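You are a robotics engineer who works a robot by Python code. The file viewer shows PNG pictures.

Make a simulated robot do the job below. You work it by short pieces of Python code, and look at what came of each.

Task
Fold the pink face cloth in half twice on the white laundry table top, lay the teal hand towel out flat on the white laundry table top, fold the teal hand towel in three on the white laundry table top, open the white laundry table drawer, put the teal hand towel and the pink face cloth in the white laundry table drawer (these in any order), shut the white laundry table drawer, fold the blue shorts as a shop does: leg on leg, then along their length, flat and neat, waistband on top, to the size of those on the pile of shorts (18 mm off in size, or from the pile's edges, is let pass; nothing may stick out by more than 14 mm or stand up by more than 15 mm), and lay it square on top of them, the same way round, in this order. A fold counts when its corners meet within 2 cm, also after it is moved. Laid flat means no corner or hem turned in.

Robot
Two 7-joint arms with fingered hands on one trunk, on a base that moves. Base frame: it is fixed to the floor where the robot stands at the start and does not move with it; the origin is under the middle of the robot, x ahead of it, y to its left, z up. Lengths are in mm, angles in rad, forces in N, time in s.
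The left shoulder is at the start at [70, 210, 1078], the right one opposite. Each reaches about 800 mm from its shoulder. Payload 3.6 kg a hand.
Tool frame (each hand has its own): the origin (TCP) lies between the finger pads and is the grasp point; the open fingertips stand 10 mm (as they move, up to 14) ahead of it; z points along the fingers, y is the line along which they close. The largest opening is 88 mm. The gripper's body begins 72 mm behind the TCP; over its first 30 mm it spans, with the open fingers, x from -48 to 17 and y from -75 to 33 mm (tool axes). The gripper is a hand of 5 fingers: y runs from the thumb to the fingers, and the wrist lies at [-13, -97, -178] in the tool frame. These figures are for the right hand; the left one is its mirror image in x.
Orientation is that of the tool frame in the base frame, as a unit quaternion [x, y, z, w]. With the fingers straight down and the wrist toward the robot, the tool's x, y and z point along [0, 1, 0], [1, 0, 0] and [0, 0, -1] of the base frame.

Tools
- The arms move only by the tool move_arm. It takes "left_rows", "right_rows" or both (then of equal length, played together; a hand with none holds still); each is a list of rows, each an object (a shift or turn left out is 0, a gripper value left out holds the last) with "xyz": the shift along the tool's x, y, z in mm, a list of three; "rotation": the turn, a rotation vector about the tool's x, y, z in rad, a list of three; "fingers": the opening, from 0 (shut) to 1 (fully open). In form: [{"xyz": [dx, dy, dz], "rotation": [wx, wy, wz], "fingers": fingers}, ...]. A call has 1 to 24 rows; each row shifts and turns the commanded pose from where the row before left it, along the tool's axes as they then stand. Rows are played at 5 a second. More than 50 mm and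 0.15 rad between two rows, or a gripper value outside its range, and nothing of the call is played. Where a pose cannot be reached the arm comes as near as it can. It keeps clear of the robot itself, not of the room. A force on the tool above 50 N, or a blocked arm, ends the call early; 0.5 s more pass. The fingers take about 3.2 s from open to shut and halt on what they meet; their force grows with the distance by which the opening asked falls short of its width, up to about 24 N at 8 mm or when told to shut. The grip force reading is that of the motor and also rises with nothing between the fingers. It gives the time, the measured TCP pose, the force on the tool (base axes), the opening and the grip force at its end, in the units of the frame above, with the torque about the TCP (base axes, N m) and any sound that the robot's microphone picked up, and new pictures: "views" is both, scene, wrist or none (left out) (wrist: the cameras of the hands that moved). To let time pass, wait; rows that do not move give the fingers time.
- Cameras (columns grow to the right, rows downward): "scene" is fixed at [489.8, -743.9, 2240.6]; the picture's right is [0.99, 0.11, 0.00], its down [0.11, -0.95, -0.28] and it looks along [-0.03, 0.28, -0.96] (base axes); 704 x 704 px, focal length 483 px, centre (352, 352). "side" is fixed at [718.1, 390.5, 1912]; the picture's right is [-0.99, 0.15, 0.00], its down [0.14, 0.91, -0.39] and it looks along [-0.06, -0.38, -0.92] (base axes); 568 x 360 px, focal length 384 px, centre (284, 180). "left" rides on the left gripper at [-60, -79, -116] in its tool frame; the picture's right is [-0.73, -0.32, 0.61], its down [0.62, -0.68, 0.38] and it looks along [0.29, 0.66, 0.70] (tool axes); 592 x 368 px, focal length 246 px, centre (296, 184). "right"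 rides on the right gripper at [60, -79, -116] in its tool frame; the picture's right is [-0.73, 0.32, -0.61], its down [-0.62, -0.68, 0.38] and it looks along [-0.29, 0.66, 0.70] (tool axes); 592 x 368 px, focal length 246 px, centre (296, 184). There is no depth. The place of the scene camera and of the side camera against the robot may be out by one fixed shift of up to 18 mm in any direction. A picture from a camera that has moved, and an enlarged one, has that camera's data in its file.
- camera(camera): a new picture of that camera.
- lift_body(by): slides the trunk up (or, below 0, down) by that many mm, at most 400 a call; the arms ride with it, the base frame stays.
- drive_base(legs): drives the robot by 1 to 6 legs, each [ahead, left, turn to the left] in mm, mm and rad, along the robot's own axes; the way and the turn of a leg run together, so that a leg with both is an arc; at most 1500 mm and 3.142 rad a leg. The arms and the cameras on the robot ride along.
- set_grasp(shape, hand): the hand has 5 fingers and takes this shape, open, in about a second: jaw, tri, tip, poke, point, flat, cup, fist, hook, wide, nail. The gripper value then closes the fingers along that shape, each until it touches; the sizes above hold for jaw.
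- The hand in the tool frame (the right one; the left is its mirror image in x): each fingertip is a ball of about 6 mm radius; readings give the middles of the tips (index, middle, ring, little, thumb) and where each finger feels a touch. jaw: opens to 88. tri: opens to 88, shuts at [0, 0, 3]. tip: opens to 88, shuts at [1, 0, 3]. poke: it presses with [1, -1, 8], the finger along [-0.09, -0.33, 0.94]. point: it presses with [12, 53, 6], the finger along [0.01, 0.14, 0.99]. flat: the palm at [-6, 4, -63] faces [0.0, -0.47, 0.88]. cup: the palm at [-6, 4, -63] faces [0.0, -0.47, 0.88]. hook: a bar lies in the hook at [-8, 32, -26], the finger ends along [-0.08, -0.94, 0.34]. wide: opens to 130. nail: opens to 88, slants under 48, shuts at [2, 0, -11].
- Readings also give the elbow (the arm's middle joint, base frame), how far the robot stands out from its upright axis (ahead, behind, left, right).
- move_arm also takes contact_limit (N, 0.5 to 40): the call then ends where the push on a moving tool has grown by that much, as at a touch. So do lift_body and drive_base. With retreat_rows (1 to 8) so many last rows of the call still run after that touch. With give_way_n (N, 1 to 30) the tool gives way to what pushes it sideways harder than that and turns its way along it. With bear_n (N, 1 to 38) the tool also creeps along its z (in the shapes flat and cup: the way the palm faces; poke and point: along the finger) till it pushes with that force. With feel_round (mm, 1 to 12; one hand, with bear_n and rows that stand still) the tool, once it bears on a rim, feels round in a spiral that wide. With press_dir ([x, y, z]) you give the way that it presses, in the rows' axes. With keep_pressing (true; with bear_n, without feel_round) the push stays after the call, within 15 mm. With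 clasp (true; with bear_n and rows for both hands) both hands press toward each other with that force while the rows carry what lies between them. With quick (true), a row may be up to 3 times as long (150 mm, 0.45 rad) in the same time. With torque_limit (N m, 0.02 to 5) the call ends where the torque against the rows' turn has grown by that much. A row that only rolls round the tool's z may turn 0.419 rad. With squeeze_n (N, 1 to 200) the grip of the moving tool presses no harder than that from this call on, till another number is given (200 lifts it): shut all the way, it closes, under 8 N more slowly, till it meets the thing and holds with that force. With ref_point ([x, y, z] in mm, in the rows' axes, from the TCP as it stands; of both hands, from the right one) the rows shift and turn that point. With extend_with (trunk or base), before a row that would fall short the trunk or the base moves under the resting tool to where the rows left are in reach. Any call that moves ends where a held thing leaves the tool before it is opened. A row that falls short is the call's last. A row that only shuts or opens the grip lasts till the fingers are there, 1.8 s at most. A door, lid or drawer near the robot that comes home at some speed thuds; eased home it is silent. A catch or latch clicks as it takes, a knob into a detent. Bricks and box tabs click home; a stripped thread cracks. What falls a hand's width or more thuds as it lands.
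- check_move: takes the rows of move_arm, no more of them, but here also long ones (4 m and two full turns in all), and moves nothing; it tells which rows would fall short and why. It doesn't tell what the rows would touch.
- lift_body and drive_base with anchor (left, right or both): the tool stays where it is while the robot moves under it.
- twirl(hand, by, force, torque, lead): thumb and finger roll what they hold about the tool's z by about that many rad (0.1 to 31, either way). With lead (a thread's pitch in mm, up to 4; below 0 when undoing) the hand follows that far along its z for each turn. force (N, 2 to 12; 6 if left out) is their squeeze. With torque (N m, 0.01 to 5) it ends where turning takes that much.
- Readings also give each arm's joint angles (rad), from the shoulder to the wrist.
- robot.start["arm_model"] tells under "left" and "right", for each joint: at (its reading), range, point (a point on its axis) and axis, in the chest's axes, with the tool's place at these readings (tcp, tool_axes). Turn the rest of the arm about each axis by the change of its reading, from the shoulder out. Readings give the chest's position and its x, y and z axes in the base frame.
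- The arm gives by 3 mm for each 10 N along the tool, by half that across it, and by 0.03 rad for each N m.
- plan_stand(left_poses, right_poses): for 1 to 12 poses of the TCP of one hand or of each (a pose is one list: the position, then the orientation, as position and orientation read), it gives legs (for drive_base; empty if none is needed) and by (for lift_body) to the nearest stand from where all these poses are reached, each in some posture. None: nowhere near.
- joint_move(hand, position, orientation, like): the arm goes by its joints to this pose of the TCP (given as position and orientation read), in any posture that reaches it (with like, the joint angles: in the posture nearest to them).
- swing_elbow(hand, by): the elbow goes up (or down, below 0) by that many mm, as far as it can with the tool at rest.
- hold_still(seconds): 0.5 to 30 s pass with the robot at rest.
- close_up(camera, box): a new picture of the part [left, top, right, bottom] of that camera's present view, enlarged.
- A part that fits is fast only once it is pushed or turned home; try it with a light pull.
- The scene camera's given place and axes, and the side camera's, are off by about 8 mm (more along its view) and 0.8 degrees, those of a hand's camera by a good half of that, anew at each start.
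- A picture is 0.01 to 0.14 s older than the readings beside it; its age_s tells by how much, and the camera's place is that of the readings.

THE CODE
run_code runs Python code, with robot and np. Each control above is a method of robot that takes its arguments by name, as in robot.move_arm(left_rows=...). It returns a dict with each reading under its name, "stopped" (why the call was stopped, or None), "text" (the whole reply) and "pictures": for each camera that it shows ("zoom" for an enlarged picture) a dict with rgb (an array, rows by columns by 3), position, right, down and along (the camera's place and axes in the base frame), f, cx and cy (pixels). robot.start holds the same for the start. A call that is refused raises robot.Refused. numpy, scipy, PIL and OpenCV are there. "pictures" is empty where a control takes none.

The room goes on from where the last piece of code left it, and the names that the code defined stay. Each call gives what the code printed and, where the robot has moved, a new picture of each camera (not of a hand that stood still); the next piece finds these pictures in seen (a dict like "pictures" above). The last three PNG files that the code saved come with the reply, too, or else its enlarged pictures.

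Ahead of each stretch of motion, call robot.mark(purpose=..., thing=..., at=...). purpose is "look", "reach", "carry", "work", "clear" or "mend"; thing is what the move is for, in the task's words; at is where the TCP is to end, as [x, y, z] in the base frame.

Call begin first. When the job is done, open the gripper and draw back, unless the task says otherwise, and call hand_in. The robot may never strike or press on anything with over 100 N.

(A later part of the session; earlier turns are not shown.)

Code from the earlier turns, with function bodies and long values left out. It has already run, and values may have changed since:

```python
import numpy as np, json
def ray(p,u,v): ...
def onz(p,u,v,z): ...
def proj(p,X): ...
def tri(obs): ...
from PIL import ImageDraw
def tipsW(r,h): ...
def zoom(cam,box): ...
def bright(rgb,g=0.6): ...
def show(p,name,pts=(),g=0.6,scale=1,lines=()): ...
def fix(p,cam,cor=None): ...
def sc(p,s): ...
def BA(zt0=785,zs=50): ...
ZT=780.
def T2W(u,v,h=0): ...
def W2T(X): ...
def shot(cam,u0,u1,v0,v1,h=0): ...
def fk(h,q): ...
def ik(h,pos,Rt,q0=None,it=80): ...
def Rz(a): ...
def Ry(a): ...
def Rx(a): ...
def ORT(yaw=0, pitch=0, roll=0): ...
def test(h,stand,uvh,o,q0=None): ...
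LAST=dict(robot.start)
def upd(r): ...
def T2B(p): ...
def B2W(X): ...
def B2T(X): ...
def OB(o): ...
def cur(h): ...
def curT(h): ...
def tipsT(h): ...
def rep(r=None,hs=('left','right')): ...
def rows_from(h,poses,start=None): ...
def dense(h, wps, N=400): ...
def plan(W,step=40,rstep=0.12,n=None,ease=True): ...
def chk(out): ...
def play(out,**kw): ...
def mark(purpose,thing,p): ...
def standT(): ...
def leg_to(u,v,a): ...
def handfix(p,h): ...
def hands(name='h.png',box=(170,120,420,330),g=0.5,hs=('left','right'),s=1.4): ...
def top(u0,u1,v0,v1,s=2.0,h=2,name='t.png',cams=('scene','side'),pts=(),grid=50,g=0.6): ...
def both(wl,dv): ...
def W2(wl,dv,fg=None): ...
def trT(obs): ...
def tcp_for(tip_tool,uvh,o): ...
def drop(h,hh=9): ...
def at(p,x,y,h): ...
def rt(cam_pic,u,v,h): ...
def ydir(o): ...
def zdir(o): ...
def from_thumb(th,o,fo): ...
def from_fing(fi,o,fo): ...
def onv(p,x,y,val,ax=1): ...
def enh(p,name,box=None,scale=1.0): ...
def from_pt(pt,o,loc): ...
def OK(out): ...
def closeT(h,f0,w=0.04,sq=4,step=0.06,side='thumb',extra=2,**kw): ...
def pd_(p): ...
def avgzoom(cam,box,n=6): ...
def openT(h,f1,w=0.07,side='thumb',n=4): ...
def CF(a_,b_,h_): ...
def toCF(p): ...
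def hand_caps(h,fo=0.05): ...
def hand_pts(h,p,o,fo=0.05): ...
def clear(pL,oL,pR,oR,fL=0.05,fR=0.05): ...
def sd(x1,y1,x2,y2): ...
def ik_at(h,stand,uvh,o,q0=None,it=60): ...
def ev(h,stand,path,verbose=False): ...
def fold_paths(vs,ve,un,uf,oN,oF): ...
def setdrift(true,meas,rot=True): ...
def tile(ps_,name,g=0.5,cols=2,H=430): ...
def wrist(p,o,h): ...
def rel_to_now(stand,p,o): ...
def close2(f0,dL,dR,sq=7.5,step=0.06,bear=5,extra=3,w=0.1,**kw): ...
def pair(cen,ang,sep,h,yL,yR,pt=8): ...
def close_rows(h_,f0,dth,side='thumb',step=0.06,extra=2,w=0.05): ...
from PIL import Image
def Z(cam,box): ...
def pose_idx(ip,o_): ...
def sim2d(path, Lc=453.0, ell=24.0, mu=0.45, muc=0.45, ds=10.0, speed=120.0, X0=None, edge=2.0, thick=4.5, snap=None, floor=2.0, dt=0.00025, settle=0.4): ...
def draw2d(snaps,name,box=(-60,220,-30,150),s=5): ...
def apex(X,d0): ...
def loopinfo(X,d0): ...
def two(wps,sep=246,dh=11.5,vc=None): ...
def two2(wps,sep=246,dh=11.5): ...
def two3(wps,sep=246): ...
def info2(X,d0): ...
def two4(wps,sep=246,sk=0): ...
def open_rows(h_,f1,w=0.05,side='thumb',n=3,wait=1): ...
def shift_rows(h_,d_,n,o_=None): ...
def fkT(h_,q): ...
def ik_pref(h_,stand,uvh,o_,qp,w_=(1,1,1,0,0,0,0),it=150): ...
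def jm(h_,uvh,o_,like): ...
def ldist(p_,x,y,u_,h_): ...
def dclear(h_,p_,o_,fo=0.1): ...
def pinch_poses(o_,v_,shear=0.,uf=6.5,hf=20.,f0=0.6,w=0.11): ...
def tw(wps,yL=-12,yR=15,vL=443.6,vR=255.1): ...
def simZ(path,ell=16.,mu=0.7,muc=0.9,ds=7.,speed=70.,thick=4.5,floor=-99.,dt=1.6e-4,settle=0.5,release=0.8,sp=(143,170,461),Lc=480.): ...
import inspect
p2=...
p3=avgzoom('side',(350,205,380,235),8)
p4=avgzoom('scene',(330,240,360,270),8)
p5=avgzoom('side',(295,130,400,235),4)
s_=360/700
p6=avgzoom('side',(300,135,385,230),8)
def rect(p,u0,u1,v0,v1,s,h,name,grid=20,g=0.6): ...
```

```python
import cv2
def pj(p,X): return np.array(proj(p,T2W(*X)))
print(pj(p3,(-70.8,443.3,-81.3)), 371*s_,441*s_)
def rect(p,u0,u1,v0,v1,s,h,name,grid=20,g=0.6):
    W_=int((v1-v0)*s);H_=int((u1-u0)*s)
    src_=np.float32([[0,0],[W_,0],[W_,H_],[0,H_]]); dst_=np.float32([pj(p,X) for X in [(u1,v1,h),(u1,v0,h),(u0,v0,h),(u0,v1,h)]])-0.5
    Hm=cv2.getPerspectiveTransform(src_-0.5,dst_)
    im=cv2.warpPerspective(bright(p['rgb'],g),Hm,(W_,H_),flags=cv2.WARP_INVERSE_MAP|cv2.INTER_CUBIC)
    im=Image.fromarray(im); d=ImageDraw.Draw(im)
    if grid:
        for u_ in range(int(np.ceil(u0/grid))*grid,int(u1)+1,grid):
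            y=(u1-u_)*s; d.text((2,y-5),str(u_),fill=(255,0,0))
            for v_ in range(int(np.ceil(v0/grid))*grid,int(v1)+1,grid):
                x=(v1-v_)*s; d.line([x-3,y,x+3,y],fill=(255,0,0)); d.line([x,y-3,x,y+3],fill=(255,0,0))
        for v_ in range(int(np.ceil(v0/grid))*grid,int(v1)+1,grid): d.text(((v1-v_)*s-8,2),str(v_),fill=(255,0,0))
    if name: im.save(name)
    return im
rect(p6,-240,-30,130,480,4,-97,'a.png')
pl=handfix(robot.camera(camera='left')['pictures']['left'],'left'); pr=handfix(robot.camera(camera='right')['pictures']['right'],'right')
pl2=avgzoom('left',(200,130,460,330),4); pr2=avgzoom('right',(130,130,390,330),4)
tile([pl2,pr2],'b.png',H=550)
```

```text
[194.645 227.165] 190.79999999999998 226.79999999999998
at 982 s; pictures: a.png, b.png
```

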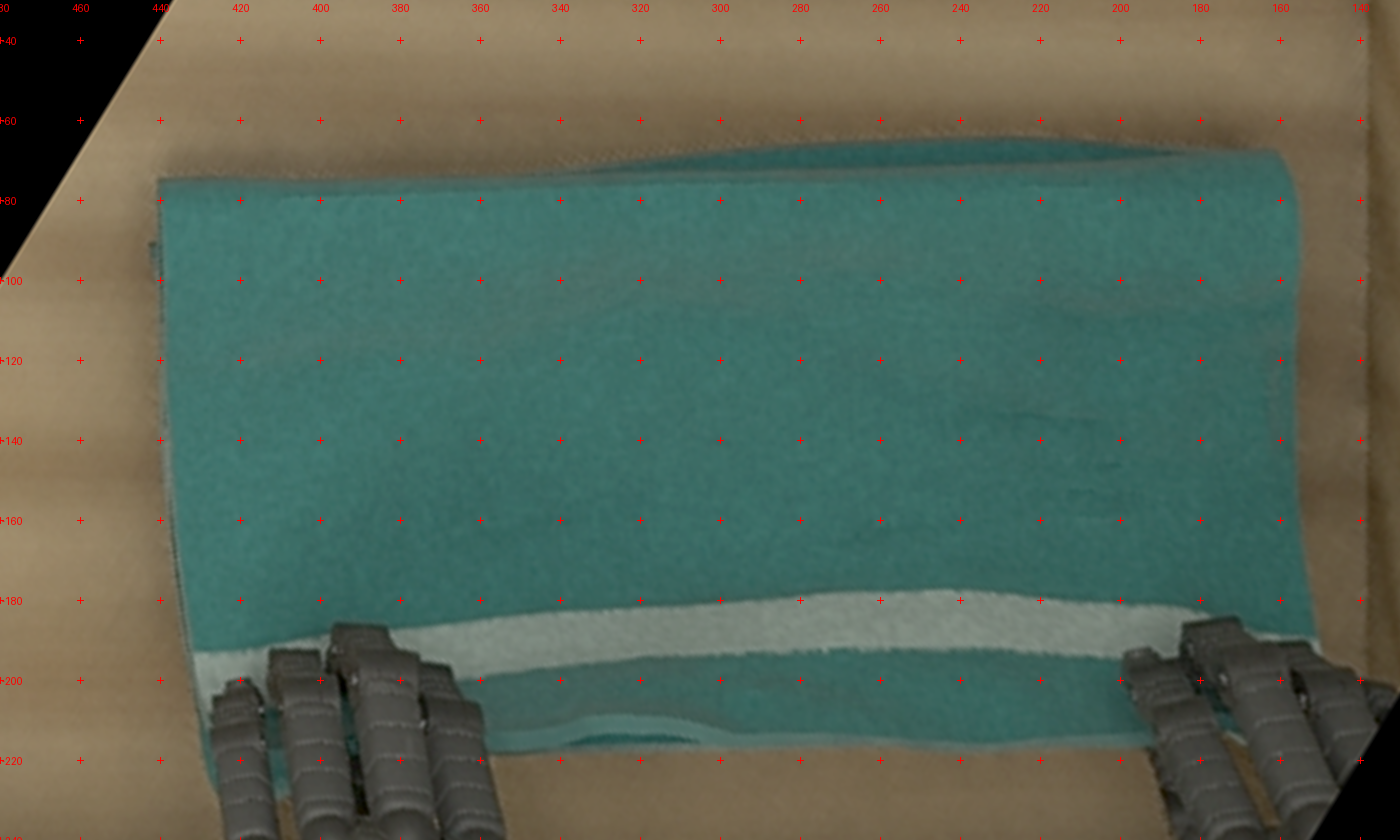

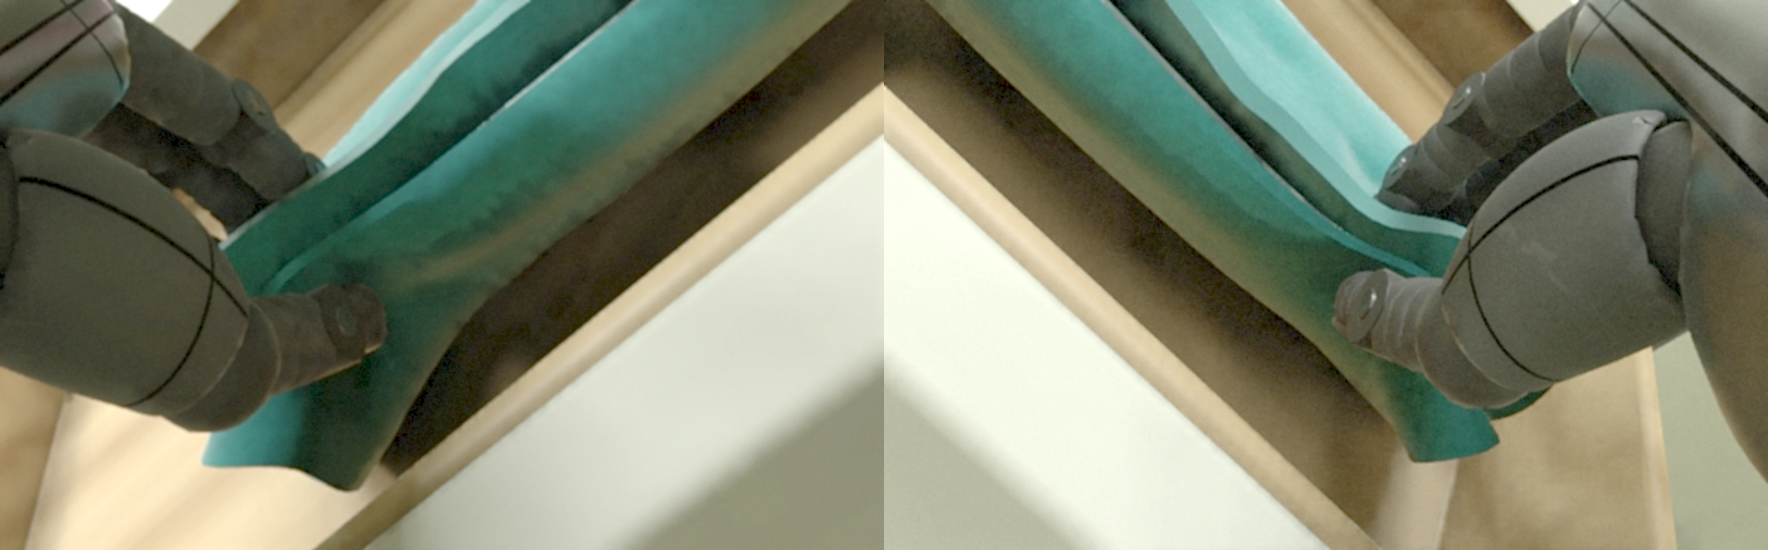

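```python
print(tipsT('left').round(1), tipsT('right').round(1))
print([ (j['range']) for j in robot.start['arm_model']['left']['joints']] if 'joints' in robot.start['arm_model']['left'] else robot.start['arm_model']['left'])
```

```text
[[-175.8  388.   -40.6]
 [-173.1  401.6  -41.7]
 [-176.5  416.3  -40.2]
 [-177.1  429.5  -28.5]
 [-193.3  393.4  -46.2]] [[-176.3  211.8  -42.1]
 [-171.8  197.7  -41.4]
 [-174.5  183.1  -41.1]
 [-173.9  170.4  -30.8]
 [-191.8  203.2  -46.8]]
{'at': [2.64505, 1.14232, -2.24537, 1.93766, 1.6352, -1.24669, 0.72518], 'range': [[-1.15192, 2.96706], [-0.40143, 2.56563], [-2.56563, 2.56563], [0.03491, 2.51327], [-2.86234, 2.86234], [-1.41372, 1.41372], [-3.00197, 3.00197]], 'point': [[67.3, 141.6, 0.4], [67.3, 209.5, 0.5], [85.4, 293.2, 34.2], [153.5, 479.1, 122.4], [238.7, 441.7, 152.2], [388.6, 317.1, 187.0], [421.9, 317.2, 143.2]], 'axis': [[0.0, -1.0, -0.0007], [-0.8804, -0.0003, 0.4742], [-0.197, -0.9094, -0.3664], [0.4181, 0.2601, -0.8704], [-0.7571, 0.6292, -0.1757], [-0.5279, -0.7477, -0.403], [-0.606, -0.0009, 0.7955]], 'slides': [False, False, False, False, False, False, False], 'tcp': [486.4, 304.7, 9.6], 'tool_axes': [[0.0003, 1.0, 0.0014], [1.0, -0.0004, 0.0052], [0.0052, 0.0014, -1.0]]}
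at 982 s; pictures: none, as the robot has not moved
```

```python
for h,v_,yw in [('left',393.4,-8),('right',203.2,12)]:
    for th,pt,fo in [((-193,-46),21,0.4),((-205,-46),14,0.4),((-218,-46),8,0.35),((-228,-45),4,0.3),((-228,-30),10,0.3),((-230,-15),16,0.3),((-232,20),30,0.3),((-218,-40),14,0.3),((-228,-35),10,0.3)]:
        o=(yw,pt,0); p=from_thumb((th[0],v_,th[1]),o,fo)
        print(h,th,pt,p.round(),dclear(h,p,o,fo))
```

```text
left (-193, -46) 21 [-172.  390.  -35.] {'front': 20, 'right': 208, 'left': 172, 'floor': 44, 'table': 133}
left (-205, -46) 14 [-182.  390.  -38.] {'front': 15, 'right': 211, 'left': 172, 'floor': 44, 'table': 137}
left (-218, -46) 8 [-197.  390.  -40.] {'front': 8, 'right': 213, 'left': 172, 'floor': 44, 'table': 147}
left (-228, -45) 4 [-209.  391.  -41.] {'front': 5, 'right': 216, 'left': 171, 'floor': 45, 'table': 156}
left (-228, -30) 10 [-209.  391.  -24.] {'front': 9, 'right': 223, 'left': 172, 'floor': 60, 'table': 163}
left (-230, -15) 16 [-212.  391.   -7.] {'front': 15, 'right': 231, 'left': 175, 'floor': 75, 'table': 174}
left (-232, 20) 30 [-216.  391.   32.] {'front': 42, 'right': 245, 'left': 188, 'floor': 110, 'table': 195}
left (-218, -40) 14 [-200.  391.  -33.] {'front': 9, 'right': 217, 'left': 171, 'floor': 50, 'table': 156}
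left (-228, -35) 10 [-209.  391.  -29.] {'front': 7, 'right': 221, 'left': 172, 'floor': 55, 'table': 163}
right (-193, -46) 21 [-172.  208.  -35.] {'front': 20, 'right': 32, 'left': 354, 'floor': 44, 'table': 132}
right (-205, -46) 14 [-183.  208.  -38.] {'front': 15, 'right': 31, 'left': 354, 'floor': 44, 'table': 136}
right (-218, -46) 8 [-197.  208.  -40.] {'front': 8, 'right': 30, 'left': 355, 'floor': 44, 'table': 145}
right (-228, -45) 4 [-209.  207.  -41.] {'front': 5, 'right': 29, 'left': 356, 'floor': 45, 'table': 154}
right (-228, -30) 10 [-209.  207.  -24.] {'front': 9, 'right': 34, 'left': 362, 'floor': 60, 'table': 162}
right (-230, -15) 16 [-212.  207.   -7.] {'front': 15, 'right': 46, 'left': 368, 'floor': 75, 'table': 173}
right (-232, 20) 30 [-217.  206.   32.] {'front': 42, 'right': 74, 'left': 380, 'floor': 110, 'table': 193}
right (-218, -40) 14 [-200.  207.  -33.] {'front': 9, 'right': 31, 'left': 359, 'floor': 50, 'table': 155}
right (-228, -35) 10 [-209.  207.  -29.] {'front': 7, 'right': 32, 'left': 360, 'floor': 55, 'table': 161}
at 982 s; pictures: none, as the robot has not moved
```

```python
def relpath(v_,yw):
    W=[]
    for th,pt,fo in [((-207,-45),15,0.36),((-222,-38),11,0.36),((-225,-15),17,0.36),((-215,25),28,0.36)]:
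        o=(yw,pt,0); W.append((from_thumb((th[0],v_,th[1]),o,fo),o,None))
    return W
Wr={'left':relpath(393.4,-8),'right':relpath(203.2,12)}
o1={'left_rows':open_rows('left',0.36,w=0.12,n=3,wait=1),'right_rows':open_rows('right',0.36,w=0.11,n=3,wait=1)}
out=plan(Wr,step=22)
if OK(out):
    mark('clear','teal hand towel',Wr['left'][-1][0])
    r=play(o1); rep(r,['left','right'])
    out=plan(Wr,step=22)
    if OK(out):
        r=play(out); rep(r,['left','right'])
        p6=avgzoom('side',(300,135,385,230),4)
        rect(p6,-260,-30,130,480,3.5,-88,'a.png')
```

```text
7 rows: left hand would fall short: row 2, 3 (row 2: joint 5 at its end (1 is at the shoulder); short by 4.0 mm and 0.052 rad; another posture of the arm reaches the last pose; with extend_with the robot looks for a place from which the rows are in reach)
left fingertips at the last pose, as now bent (base frame): [[341.0, -31.0, 820.0], [339.0, -17.0, 820.0], [330.0, -6.0, 820.0], [323.0, 6.0, 831.0], [324.0, -32.0, 812.0]]
right fingertips at the last pose, as now bent (base frame): [[407.0, -190.0, 818.0], [416.0, -202.0, 819.0], [419.0, -216.0, 819.0], [424.0, -228.0, 829.0], [396.0, -204.0, 811.0
at 982 s; pictures: scene, side
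```

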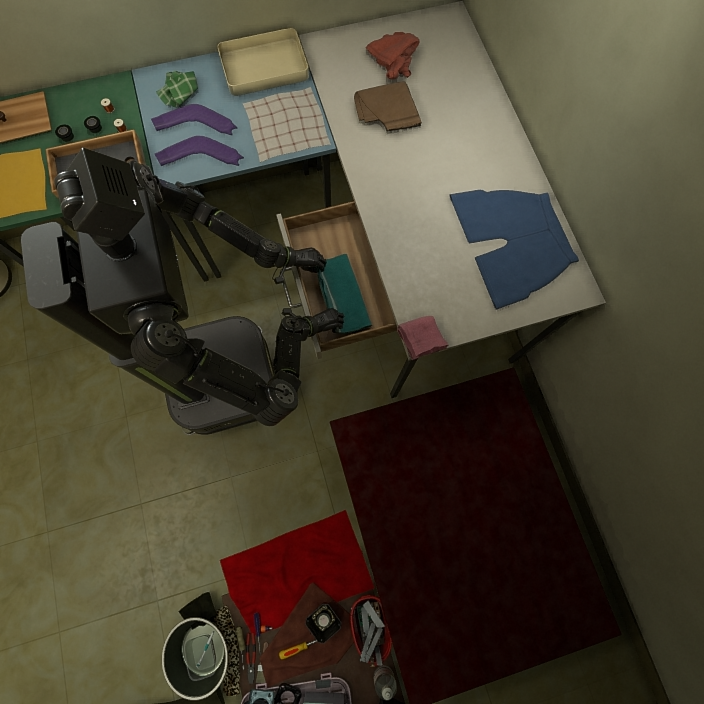

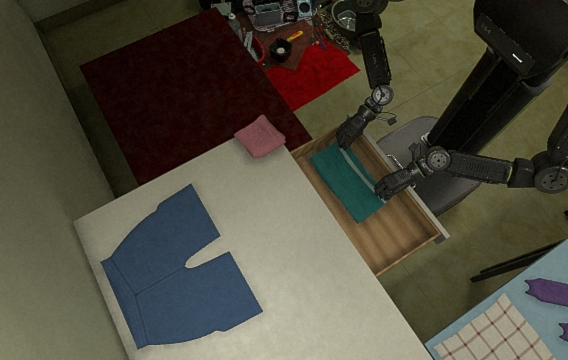

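```python
def relpath2(v_,os_):
    W=[]
    for (th,fo),o in zip([((-207,-45),0.36),((-222,-38),0.36),((-225,-15),0.36),((-215,25),0.36)],os_):
        W.append((from_thumb((th[0],v_,th[1]),o,fo),o,None))
    return W
for dy,dr in [(-10,0),(10,0),(0,8),(0,-8)]:
    os_=[(-8+dy/2,16,dr/2),(-8+dy,12,dr),(-8+dy,18,dr),(-8+dy,28,dr)]
    Wl=relpath2(393.4,os_)
    o_=plan({'left':Wl},step=22); t_=robot.check_move(**o_)['text']
    print(dy,dr,t_[:150],[dclear('left',w[0],w[1],0.36)['front'] for w in Wl])
```

```text
-10 0 left hand would fall short: row 3 (row 3: joint 5 at its end (1 is at the shoulder); short by 13.0 mm and 0.105 rad; another posture of the arm reache [12, 11, 19, 54]
10 0 every row is in reach
left fingertips at the last pose, as now bent (base frame): [[340.0, -26.0, 820.0], [335.0, -13.0, 820.0], [325.0, -4.0, 820.0], [12, 11, 19, 54]
0 8 every row is in reach
left fingertips at the last pose, as now bent (base frame): [[341.0, -31.0, 820.0], [338.0, -17.0, 821.0], [328.0, -7.0, 823.0], [11, 10, 19, 54]
0 -8 left hand would fall short: row 2, 3 (row 2: joint 5 at its end (1 is at the shoulder); short by 4.0 mm and 0.07 rad; another posture of the arm reach [12, 11, 19, 54]
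at 982 s; pictures: scene, side
```

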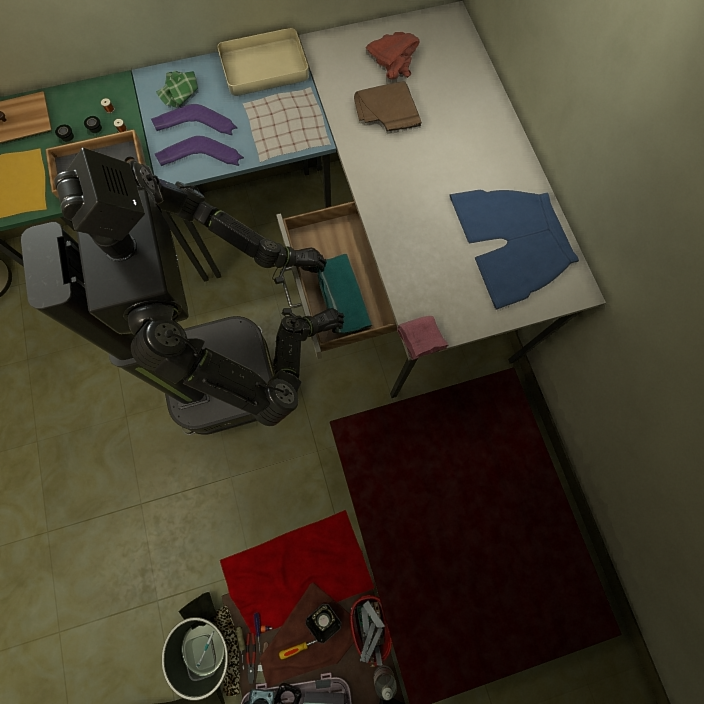

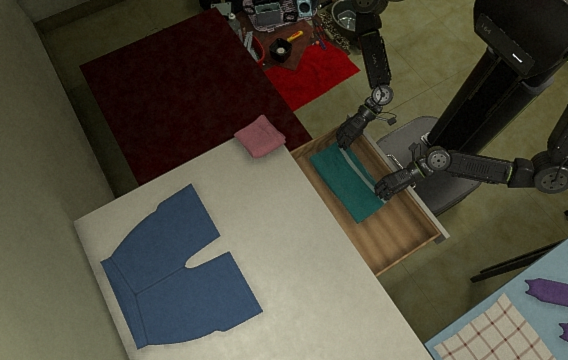

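```python
Wr={'left':relpath2(393.4,[(-4,16,2),(1,12,4),(1,18,4),(-2,28,2)]),'right':relpath(203.2,12)}
out=plan(Wr,step=22)
if OK(out):
    mark('clear','teal hand towel',Wr['left'][-1][0])
    r=play(o1); rep(r,['left','right'])
    out=plan(Wr,step=22)
    if OK(out):
        r=play(out); rep(r,['left','right'])
        p6=avgzoom('side',(300,135,385,230),4)
        rect(p6,-260,-30,130,480,3.5,-88,'a.png')
```

```text
8 rows: every row is in reach
left fingertips at the last pose, as now bent (base frame): [[341.0, -28.0, 820.0], [337.0, -14.0, 820.0], [327.0, -4.0, 821.0], [319.0, 6.0, 832.0], [323.0, -31.0, 812.0]]
right fingertips at the last pose, as now bent (base frame): [[407.0, -190.0, 819.0], [416.0, -202.0, 819.0], [419.0, -216.0, 819.0], [424.0, -228.0, 829.0], [396.0, -204.0, 811.0]]
left T [-174.7  392.7  -38.3] o [-8.1 20.9  0. ] F [-0.1, 1.8, -0.5] w 29.7 g 0.0 q [ 0.23  0.47 -0.9   1.67  2.74  0.78 -2.01]
right T [-172.4  207.3  -37.9] o [12.  20.9 -0.2] F [0.3, -1.7, -0.2] w 33.0 g 0.0 q [ 0.89  0.62 -1.8   1.66 -0.35 -0.92  1.82]
t 983.0 chest z 1205.7
8 rows: every row is in reach
left fingertips at the last pose, as now bent (base frame): [[352.0, -25.0, 826.0], [346.0, -11.0, 825.0], [341.0, 0.0, 829.0], [334.0, 10.0, 839.0], [313.0, -34.0, 805.0]]
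right fingertips at the last pose, as now bent (base frame): [[416.0, -183.0, 825.0], [425.0, -195.0, 825.0], [431.0, -207.0, 828.0], [436.0, -219.0, 837.0], [386.0, -210.0, 805.0]]
left T [-196.3  392.6   38.1] o [-2.3 28.2  1.9] F [0.6, 1.0, 0.8] w 30.0 g 0.1 q [ 0.18  0.5  -0.9   1.96  2.57  1.06 -1.97]
right T [-196.9  206.7   37.7] o [11.8 28.   0.2] F [0.3, -0.9, -0.1] w 33.6 g 0.1 q [ 0.94  0.75 -1.81  1.97 -0.43 -1.1   1.8 ]
t 985.1 chest z 1205.1
at 985 s; pictures: scene, right, left, side, a.png
```

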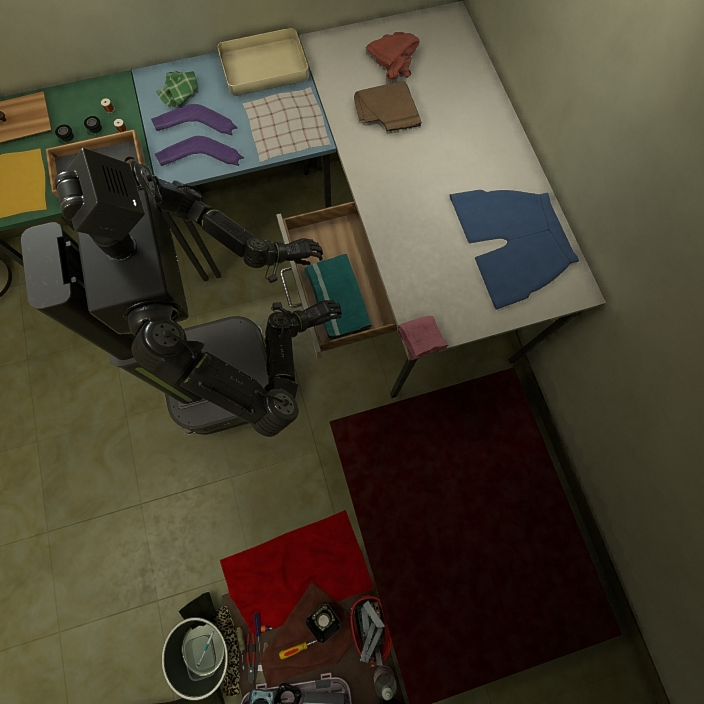

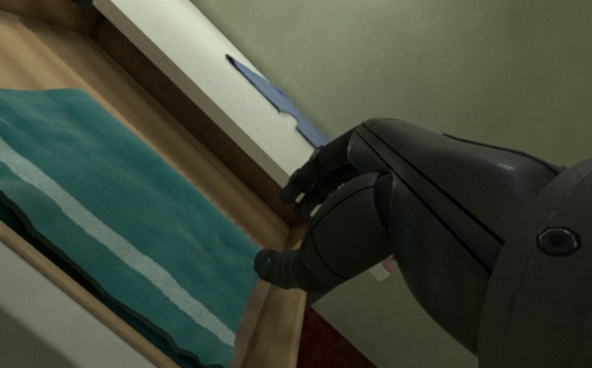

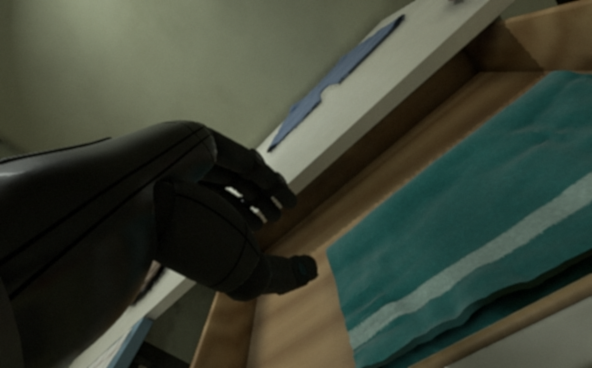

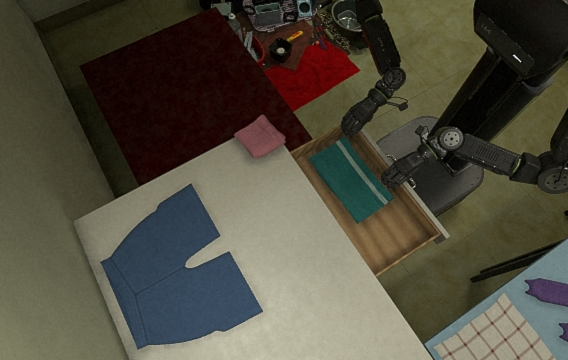

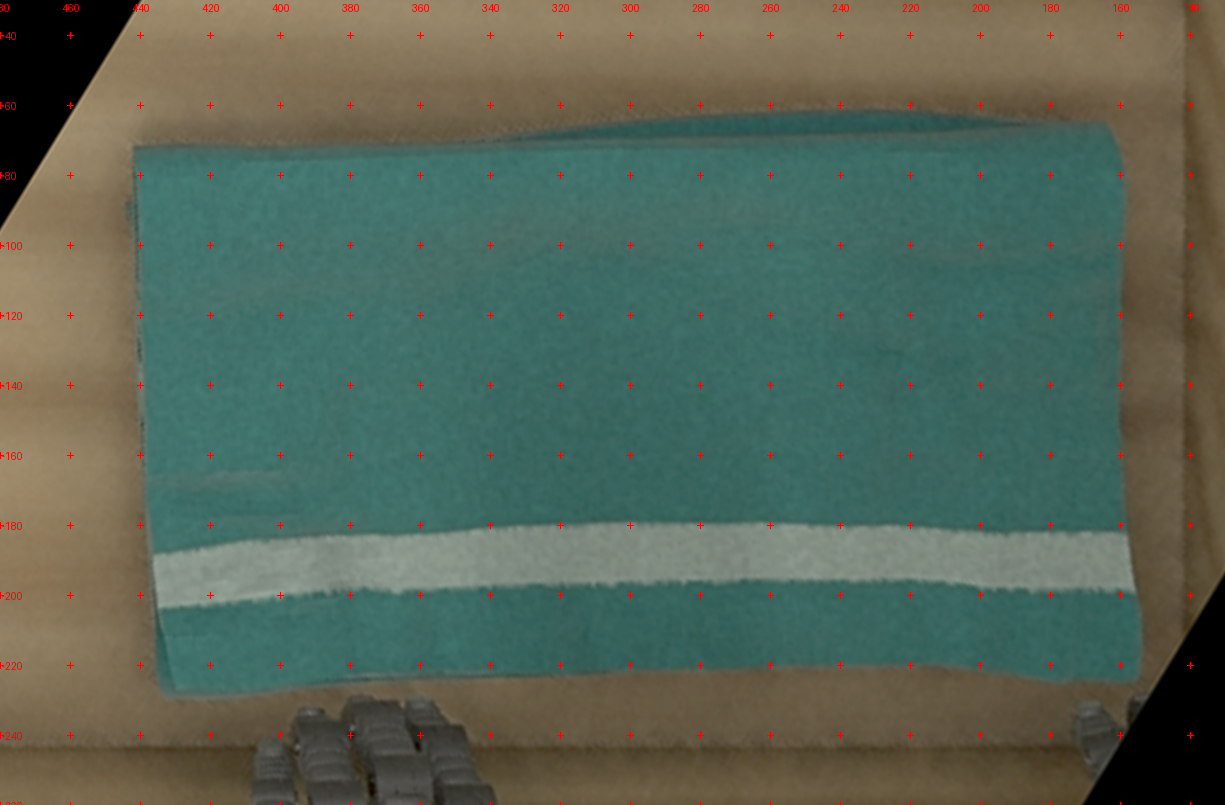

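```python
def zat(cam,X,half=14,n=6):
    p=fix(robot.camera(camera=cam)['pictures'][cam],cam) if cam in('scene','side') else handfix(robot.camera(camera=cam)['pictures'][cam],cam)
    x,y=pj(p,X); H_,W_=p['rgb'].shape[:2]
    b=[int(round(t)) for t in (max(0,x-half),max(0,y-half),min(W_,x+half),min(H_,y+half))]
    return avgzoom(cam,tuple(b),n)
q1=zat('side',(-215,438,-80)); q2=zat('scene',(-215,438,-80)); q3=zat('side',(-215,160,-80)); q4=zat('scene',(-215,160,-80))
tile([q1,q2,q3,q4],'a.png',H=540,g=0.7)
pl2=avgzoom('left',(300,230,480,368),4); pr2=avgzoom('right',(100,240,280,368),4)
tile([pl2,pr2],'b.png',H=500)
```

```text
at 985 s; pictures: a.png, b.png
```

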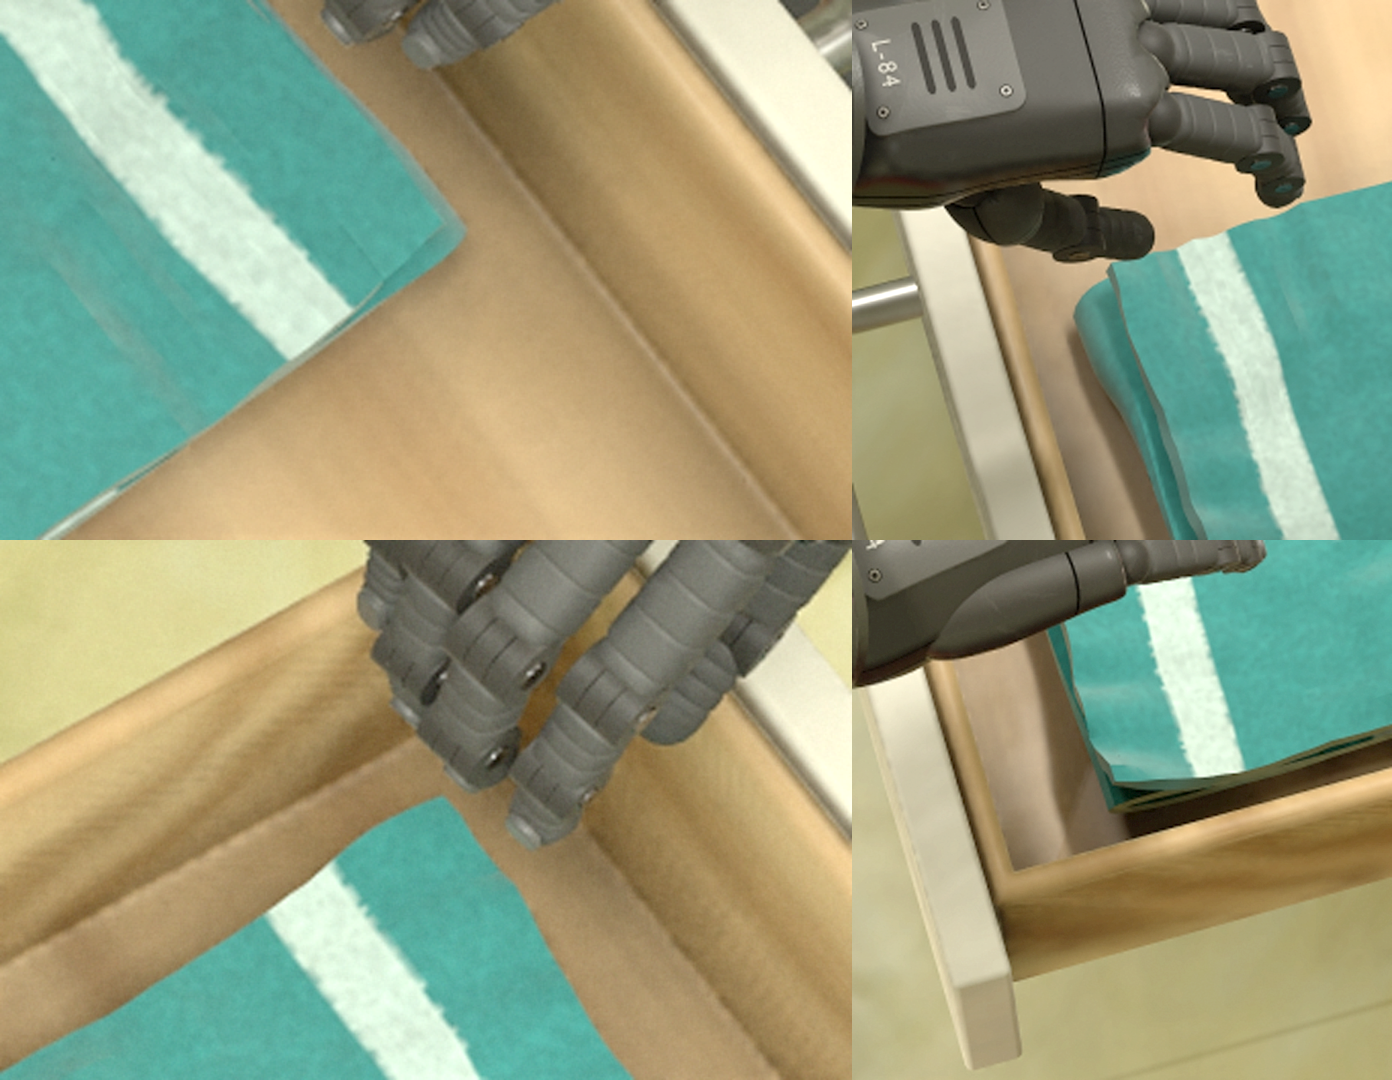

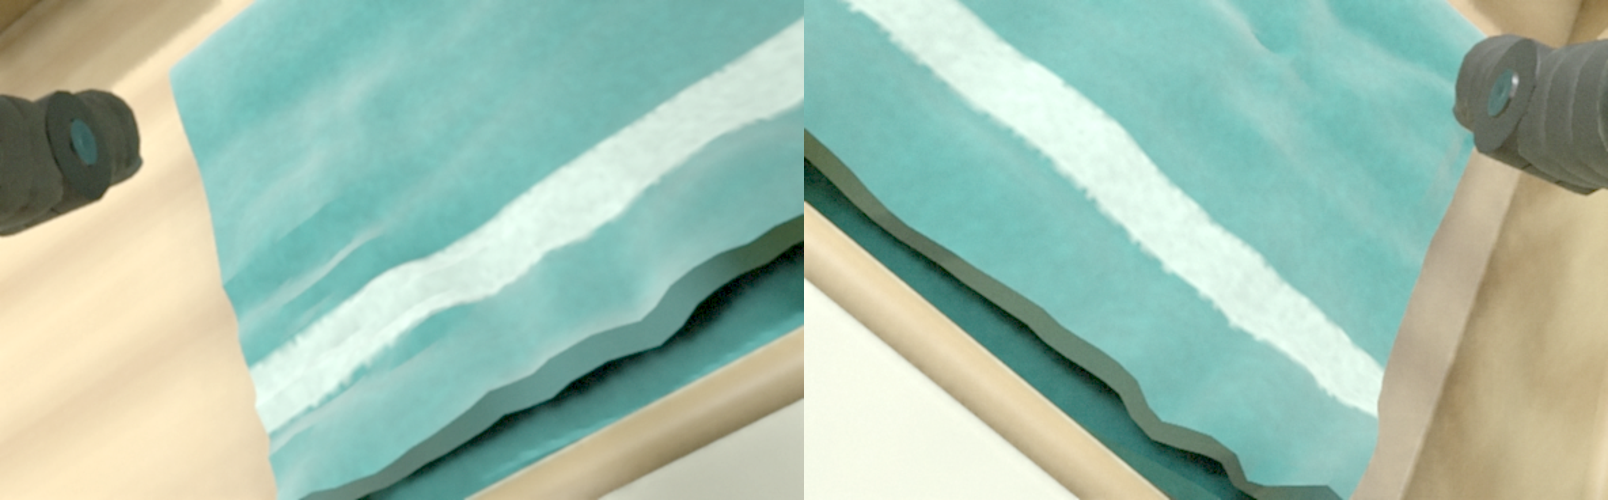

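```python
sa=360/540; sb=704/540
print('L top hem',trT([(q1,447*sa,221*sa),(q2,(1111-852)*sb,265*sb)]))
print('L front loop',trT([(q1,466*sa,235*sa),(q2,(1076-852)*sb,312*sb)]))
print('R top hem',trT([(q3,448*sa,(797-540)*sa),(q4,(1112-852)*sb,(778-540)*sb)]))
print('R loop',at(q4,(1113-852)*sb,(808-540)*sb,-92).round(1))
p3=avgzoom('side',(350,205,380,235),8); p4=avgzoom('scene',(330,240,360,270),8); p7=avgzoom('scene',(330,315,375,345),6)
tile([p3,p4,p7],'a.png',H=600,g=0.7)
```

```text
L top hem (array([-218.9,  433.2,  -68.4]), [0.2, 0.2])
L front loop (array([-230.8,  433.3,  -91.9]), [0.3, 0.3])
R top hem (array([-214.9,  165.3,  -63.7]), [0.6, 0.6])
R loop [-215.7  166.4  -92. ]
at 985 s; pictures: a.png
```

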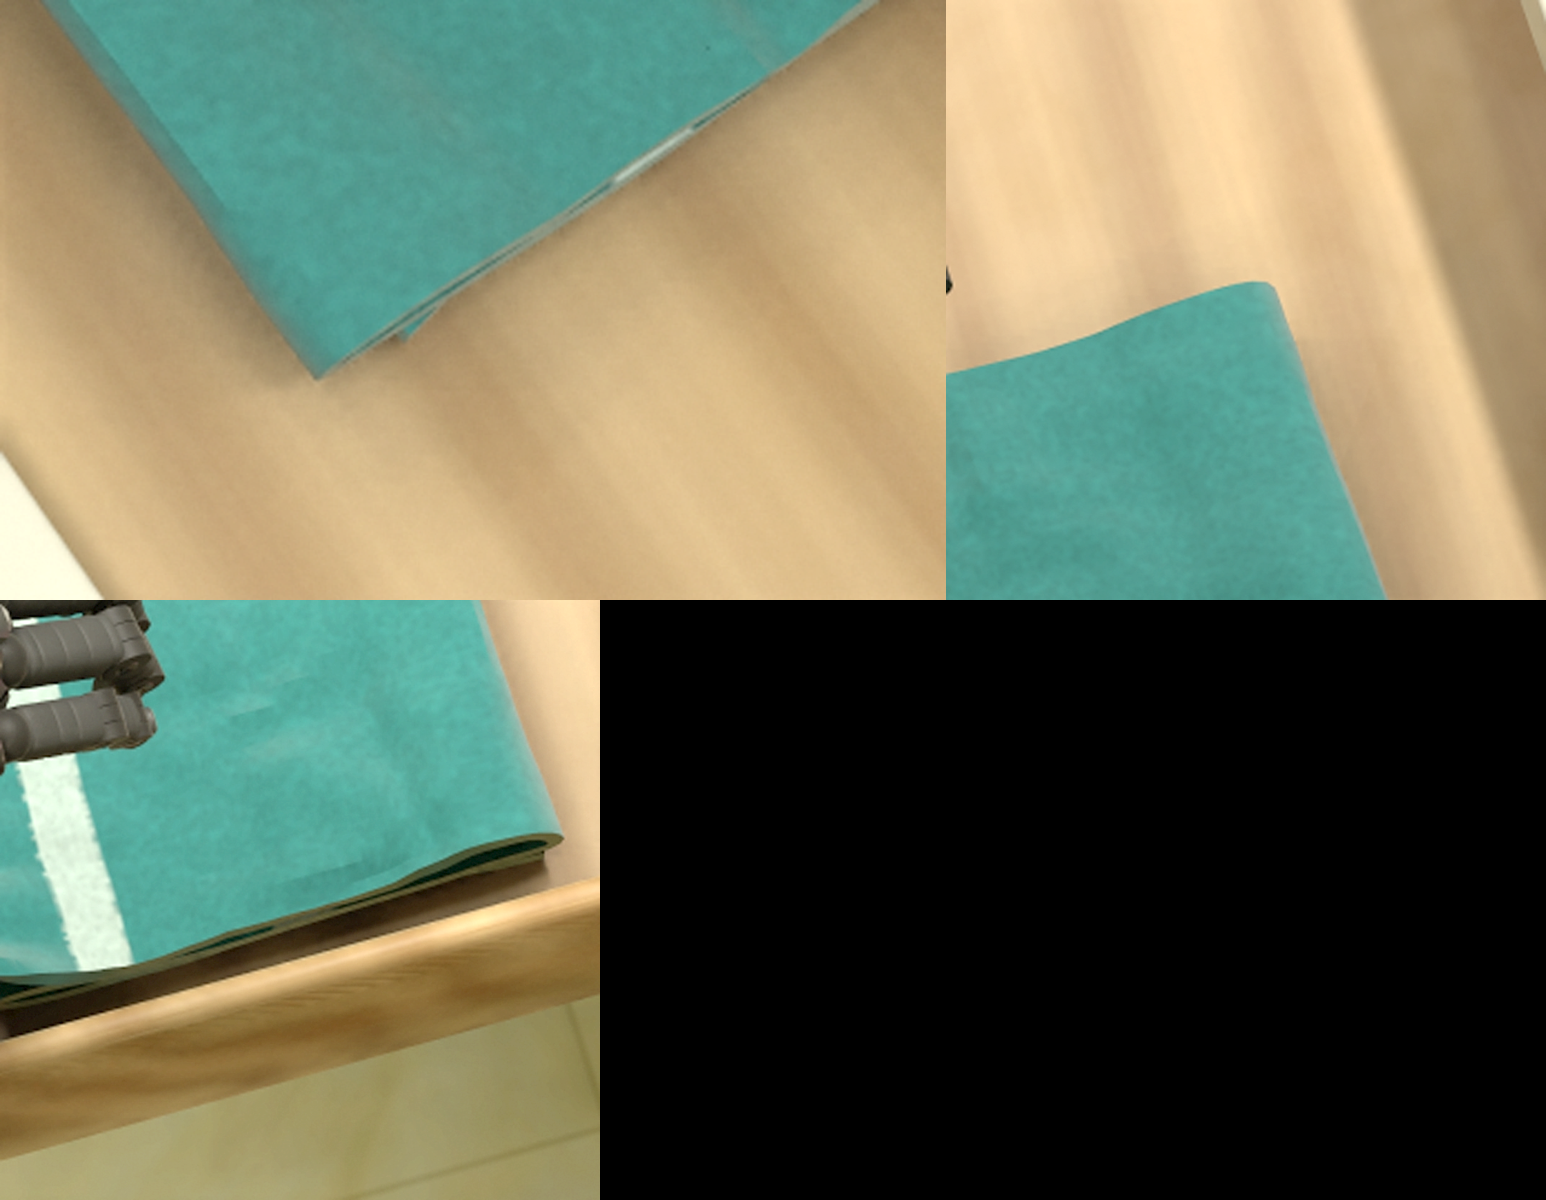

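```python
st_=standT(); print(st_)
stand_=(st_[0],st_[1],st_[2] if len(st_)>2 else 0,1205)
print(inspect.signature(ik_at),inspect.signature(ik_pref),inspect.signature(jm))
res_=[]
for h in ['left','right']:
  for yw in range(-105,16,15):
    for pt in (0,10,20,30):
      for rl in (-20,-10,0,10,20):
        o=(yw,pt,rl)
        c1=min(v for k_,v in dclear(h,from_thumb((-216,431,-78),o,0.4),o,0.4).items() if k_!='floor')
        c2=min(v for k_,v in dclear(h,from_thumb((-216,431,-78),o,0.05),o,0.05).items() if k_!='floor')
        c3=min(v for k_,v in dclear(h,from_thumb((-230,432,-68),o,0.05),o,0.05).items() if k_!='floor')
        res_.append((min(c1,c2,c3),h,o,c1,c2,c3))
for h in ['left','right']:
    for yw in range(-105,16,15):
        rr=sorted([x for x in res_ if x[1]==h and x[2][0]==yw and x[2][1]>=10],key=lambda x:-x[0])[:3]
        print(rr)
```

```text
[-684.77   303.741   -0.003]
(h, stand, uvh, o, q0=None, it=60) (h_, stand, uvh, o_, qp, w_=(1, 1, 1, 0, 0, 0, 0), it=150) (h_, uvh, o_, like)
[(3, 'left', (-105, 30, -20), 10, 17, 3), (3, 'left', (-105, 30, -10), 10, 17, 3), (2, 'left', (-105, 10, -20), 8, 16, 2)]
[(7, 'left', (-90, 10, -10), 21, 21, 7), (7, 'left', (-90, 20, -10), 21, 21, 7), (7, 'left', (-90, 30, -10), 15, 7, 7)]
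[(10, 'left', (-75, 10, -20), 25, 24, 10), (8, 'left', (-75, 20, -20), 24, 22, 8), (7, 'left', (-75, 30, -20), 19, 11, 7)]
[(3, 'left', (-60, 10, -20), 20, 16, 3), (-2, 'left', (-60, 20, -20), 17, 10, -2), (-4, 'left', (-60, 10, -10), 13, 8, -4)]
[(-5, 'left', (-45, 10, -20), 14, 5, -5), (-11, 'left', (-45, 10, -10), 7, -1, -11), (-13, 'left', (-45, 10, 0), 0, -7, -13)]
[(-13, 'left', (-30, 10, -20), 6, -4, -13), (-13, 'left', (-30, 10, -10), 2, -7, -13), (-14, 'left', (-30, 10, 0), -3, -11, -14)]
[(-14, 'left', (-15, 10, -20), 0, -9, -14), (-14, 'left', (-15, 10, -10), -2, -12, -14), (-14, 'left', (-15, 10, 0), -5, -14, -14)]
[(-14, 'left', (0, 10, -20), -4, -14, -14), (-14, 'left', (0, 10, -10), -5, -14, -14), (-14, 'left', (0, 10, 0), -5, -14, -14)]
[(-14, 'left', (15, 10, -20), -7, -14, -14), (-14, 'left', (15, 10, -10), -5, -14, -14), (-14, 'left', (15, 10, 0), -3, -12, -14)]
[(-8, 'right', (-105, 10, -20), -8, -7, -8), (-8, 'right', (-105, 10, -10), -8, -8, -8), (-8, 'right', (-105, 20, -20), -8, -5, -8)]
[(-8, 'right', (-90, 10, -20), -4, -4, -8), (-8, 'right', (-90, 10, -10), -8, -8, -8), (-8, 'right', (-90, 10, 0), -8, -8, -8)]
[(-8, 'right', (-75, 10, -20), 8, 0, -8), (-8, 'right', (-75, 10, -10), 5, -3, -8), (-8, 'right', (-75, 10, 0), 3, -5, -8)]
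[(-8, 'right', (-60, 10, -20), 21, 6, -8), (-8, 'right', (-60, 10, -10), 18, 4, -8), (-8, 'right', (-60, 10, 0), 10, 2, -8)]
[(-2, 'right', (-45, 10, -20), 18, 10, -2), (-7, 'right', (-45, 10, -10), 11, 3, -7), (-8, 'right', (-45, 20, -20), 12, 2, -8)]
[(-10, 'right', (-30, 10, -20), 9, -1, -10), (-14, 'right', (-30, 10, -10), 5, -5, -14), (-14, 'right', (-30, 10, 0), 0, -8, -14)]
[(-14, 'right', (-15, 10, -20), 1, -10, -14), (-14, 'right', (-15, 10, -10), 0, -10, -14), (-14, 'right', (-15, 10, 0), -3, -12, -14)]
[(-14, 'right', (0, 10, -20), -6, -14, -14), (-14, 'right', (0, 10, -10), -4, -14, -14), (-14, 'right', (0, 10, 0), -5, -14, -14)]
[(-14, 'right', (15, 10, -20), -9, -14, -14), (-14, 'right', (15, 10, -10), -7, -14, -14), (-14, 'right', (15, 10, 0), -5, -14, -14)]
at 985 s; pictures: none, as the robot has not moved
```

```python
qL=np.array([0.18,0.5,-0.9,1.96,2.57,1.06,-1.97])
for cz in (1205,1130,1074):
  stand_=(-685,304,0,cz)
  for o in [(-85,20,-10),(-75,20,-15)]:
    p=from_thumb((-216,431,-78),o,0.4)
    for q0 in [qL,np.array([0.9,0.75,-1.8,1.9,-0.4,-1.1,1.8]),np.array([0.5,0.9,-1.2,1.8,0,-0.5,0]),np.array([0.5,0.9,-1.2,1.8,1.5,-0.8,0])]:
        q,ep,er,mg,P_=ik_at('left',stand_,p,o,q0)
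        print(cz,o,q.round(2),round(ep,1),round(er,3),round(mg,2),P_[3].round())
```

```text
1205 (-85, 20, -10) [ 0.63  0.43 -0.93  0.86  1.96 -1.16 -1.65] 0.0 0.0 0.26 [ 251.  317. -223.]
1205 (-85, 20, -10) [ 0.81  0.5  -1.41  0.86 -0.74  1.    1.38] 0.0 0.0 0.41 [ 275.  332. -192.]
1205 (-85, 20, -10) [ 0.88  0.5  -1.6   0.86 -0.54  0.96  1.31] 0.0 0.0 0.45 [ 286.  333. -179.]
1205 (-85, 20, -10) [ 0.62  0.43 -0.92  0.86  1.94 -1.16 -1.64] 0.0 0.0 0.25 [ 250.  316. -224.]
1205 (-75, 20, -15) [ 0.57  0.44 -0.85  0.89  1.92 -1.11 -1.51] 0.0 0.0 0.31 [ 240.  319. -230.]
1205 (-75, 20, -15) [ 0.77  0.52 -1.37  0.89 -0.72  0.93  1.49] 0.0 0.0 0.48 [ 267.  339. -196.]
1205 (-75, 20, -15) [ 0.87  0.53 -1.61  0.89 -0.47  0.88  1.4 ] 0.0 0.0 0.53 [ 281.  340. -180.]
1205 (-75, 20, -15) [ 0.56  0.43 -0.82  0.89  1.9  -1.11 -1.51] 0.0 0.0 0.3 [ 239.  318. -232.]
1130 (-85, 20, -10) [ 0.67  0.62 -1.    1.22  1.99 -1.09 -1.39] 0.0 0.0 0.32 [ 245.  367. -196.]
1130 (-85, 20, -10) [ 0.94  0.69 -1.49  1.22 -0.74  0.9   1.59] 0.0 0.0 0.51 [ 275.  382. -148.]
1130 (-85, 20, -10) [ 0.67  0.62 -1.    1.22  1.99 -1.09 -1.39] 0.0 0.0 0.32 [ 245.  367. -196.]
1130 (-85, 20, -10) [ 0.66  0.61 -0.98  1.22  1.97 -1.1  -1.39] 0.0 0.0 0.31 [ 244.  366. -198.]
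1130 (-75, 20, -15) [ 0.61  0.62 -0.93  1.25  1.95 -1.04 -1.25] 0.0 0.0 0.38 [ 234.  369. -204.]
1130 (-75, 20, -15) [ 0.92  0.71 -1.5   1.25 -0.7   0.82  1.69] 0.0 0.0 0.6 [ 269.  388. -149.]
1130 (-75, 20, -15) [ 0.61  0.62 -0.91  1.25  1.94 -1.04 -1.25] 0.0 0.0 0.37 [ 233.  368. -205.]
1130 (-75, 20, -15) [ 0.59  0.61 -0.89  1.25  1.92 -1.06 -1.24] 0.0 0.0 0.36 [ 231.  366. -208.]
1074 (-85, 20, -10) [ 0.75  0.72 -1.05  1.4   2.02 -1.07 -1.25] 0.0 0.0 0.35 [ 248.  392. -170.]
1074 (-85, 20, -10) [ 1.07  0.78 -1.56  1.4  -0.73  0.87  1.71] 0.0 0.0 0.55 [ 277.  405. -113.]
1074 (-85, 20, -10) [ 0.74  0.71 -1.03  1.4   2.01 -1.08 -1.24] 0.0 0.0 0.34 [ 247.  391. -172.]
1074 (-85, 20, -10) [ 0.73  0.71 -1.01  1.4   1.99 -1.09 -1.24] 0.0 0.0 0.33 [ 246.  390. -174.]
1074 (-75, 20, -15) [ 0.69  0.72 -0.98  1.43  1.98 -1.01 -1.1 ] 0.0 0.0 0.41 [ 237.  395. -178.]
1074 (-75, 20, -15) [ 1.07  0.81 -1.58  1.43 -0.68  0.77  1.81] 0.0 0.0 0.64 [ 272.  411. -112.]
1074 (-75, 20, -15) [ 0.68  0.72 -0.95  1.43  1.96 -1.02 -1.09] 0.0 0.0 0.39 [ 236.  394. -181.]
1074 (-75, 20, -15) [ 0.66  0.71 -0.92  1.43  1.94 -1.04 -1.08] 0.0 0.0 0.38 [ 234.  391. -185.]
at 985 s; pictures: none, as the robot has not moved
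```

```python
def qnow(h): 
    r_=LAST
    for k_ in r_.keys():
        pass
    return None
print([k for k in LAST.keys()][:30] if isinstance(LAST,dict) else type(LAST))
```

```text
['stopped', 'text', 'time', 'left_position', 'left_orientation', 'left_force', 'left_ft_torque', 'left_gripper_width', 'left_grasp_force', 'left_shape', 'left_fingertips', 'left_joint angles', 'left_elbow', 'right_position', 'right_orientation', 'right_force', 'right_ft_torque', 'right_gripper_width', 'right_grasp_force', 'right_shape', 'right_fingertips', 'right_joint angles', 'right_elbow', 'trunk travel left (down, up)', 'robot x, y, heading', 'stands out', 'chest position', 'chest axes', 'pictures', 'arm_model']
at 985 s; pictures: none, as the robot has not moved
```

```python
def stand_now():
    s_=standT(); return (s_[0],s_[1],s_[2],LAST['chest position'][2])
def o_of(Rm):
    # inverse of ORT by least squares
    from scipy.optimize import least_squares
    best=None
    for y0 in (-120,-40,40,120):
        r_=least_squares(lambda x:(ORT(*x)-Rm).ravel(),[y0,20,0])
        if best is None or r_.cost<best.cost-1e-9: best=r_
    return best.x
def fkT(h,q,stand=None):
    su,sv,sa,sz=stand or stand_now(); p_,Rm,P_,A_=fk(h,np.array(q))
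    return Rz(sa)@p_+np.array([su,sv,sz-ZT]),Rz(sa)@Rm,(Rz(sa)@np.array(P_).T).T+np.array([su,sv,sz-ZT])
def jpath(h,q1,fo=0.4,n=8,stand=None):
    q0=np.array(LAST[h+'_joint angles'])
    for t in np.linspace(0,1,n+1):
        p_,Rm,P_=fkT(h,q0+(np.array(q1)-q0)*t,stand); o=o_of(Rm)
        print(round(t,2),p_.round(),o.round(),dclear(h,p_,o,fo),'el',P_[3].round(),'wr',P_[5].round())
oG=(-84,20,-10)
pH=from_thumb((-208,452,-25),oG,0.4)
q1,ep,er,mg,P_=ik_at('left',stand_now(),pH,oG,qL); print(q1.round(2),ep,mg)
jpath('left',q1)
```

```text
[ 0.66  0.59 -0.97  1.09  2.01 -1.14 -1.5 ] 2.7408903977723625e-13 0.27699003929715316
0.0 [-202.  394.   41.] [-2. 28.  2.] {'front': 52, 'right': 232, 'left': 189, 'floor': 117, 'table': 179} el [-548.  641.  154.] wr [-371.  408.  151.]
0.12 [-168.  374.   50.] [-12.  36.   1.] {'front': 77, 'right': 227, 'left': 215, 'floor': 124, 'table': 151} el [-533.  644.  159.] wr [-345.  420.  136.]
0.25 [-146.  355.   55.] [-24.  41.   3.] {'front': 87, 'right': 218, 'left': 196, 'floor': 127, 'table': 134} el [-517.  647.  166.] wr [-319.  435.  124.]
0.38 [-137.  340.   52.] [-38.  44.   6.] {'front': 88, 'right': 202, 'left': 167, 'floor': 124, 'table': 124} el [-503.  649.  174.] wr [-293.  454.  115.]
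0.5 [-137.  333.   43.] [-51.  43.   8.] {'front': 78, 'right': 189, 'left': 141, 'floor': 115, 'table': 119} el [-488.  652.  182.] wr [-267.  475.  108.]
0.62 [-146.  338.   27.] [-63.  39.   8.] {'front': 71, 'right': 184, 'left': 122, 'floor': 101, 'table': 117} el [-475.  655.  192.] wr [-243.  499.  105.]
0.75 [-162.  356.    9.] [-72.  33.   5.] {'front': 68, 'right': 194, 'left': 111, 'floor': 84, 'table': 122} el [-462.  657.  202.] wr [-219.  525.  105.]
0.88 [-182.  387.   -6.] [-79.  27.  -2.] {'front': 54, 'right': 220, 'left': 107, 'floor': 71, 'table': 137} el [-450.  660.  212.] wr [-198.  554.  108.]
1.0 [-206.  430.  -14.] [-84.  20. -10.] {'front': 33, 'right': 260, 'left': 104, 'floor': 65, 'table': 152} el [-438.  663.  224.] wr [-178.  584.  115.]
at 985 s; pictures: none, as the robot has not moved
```

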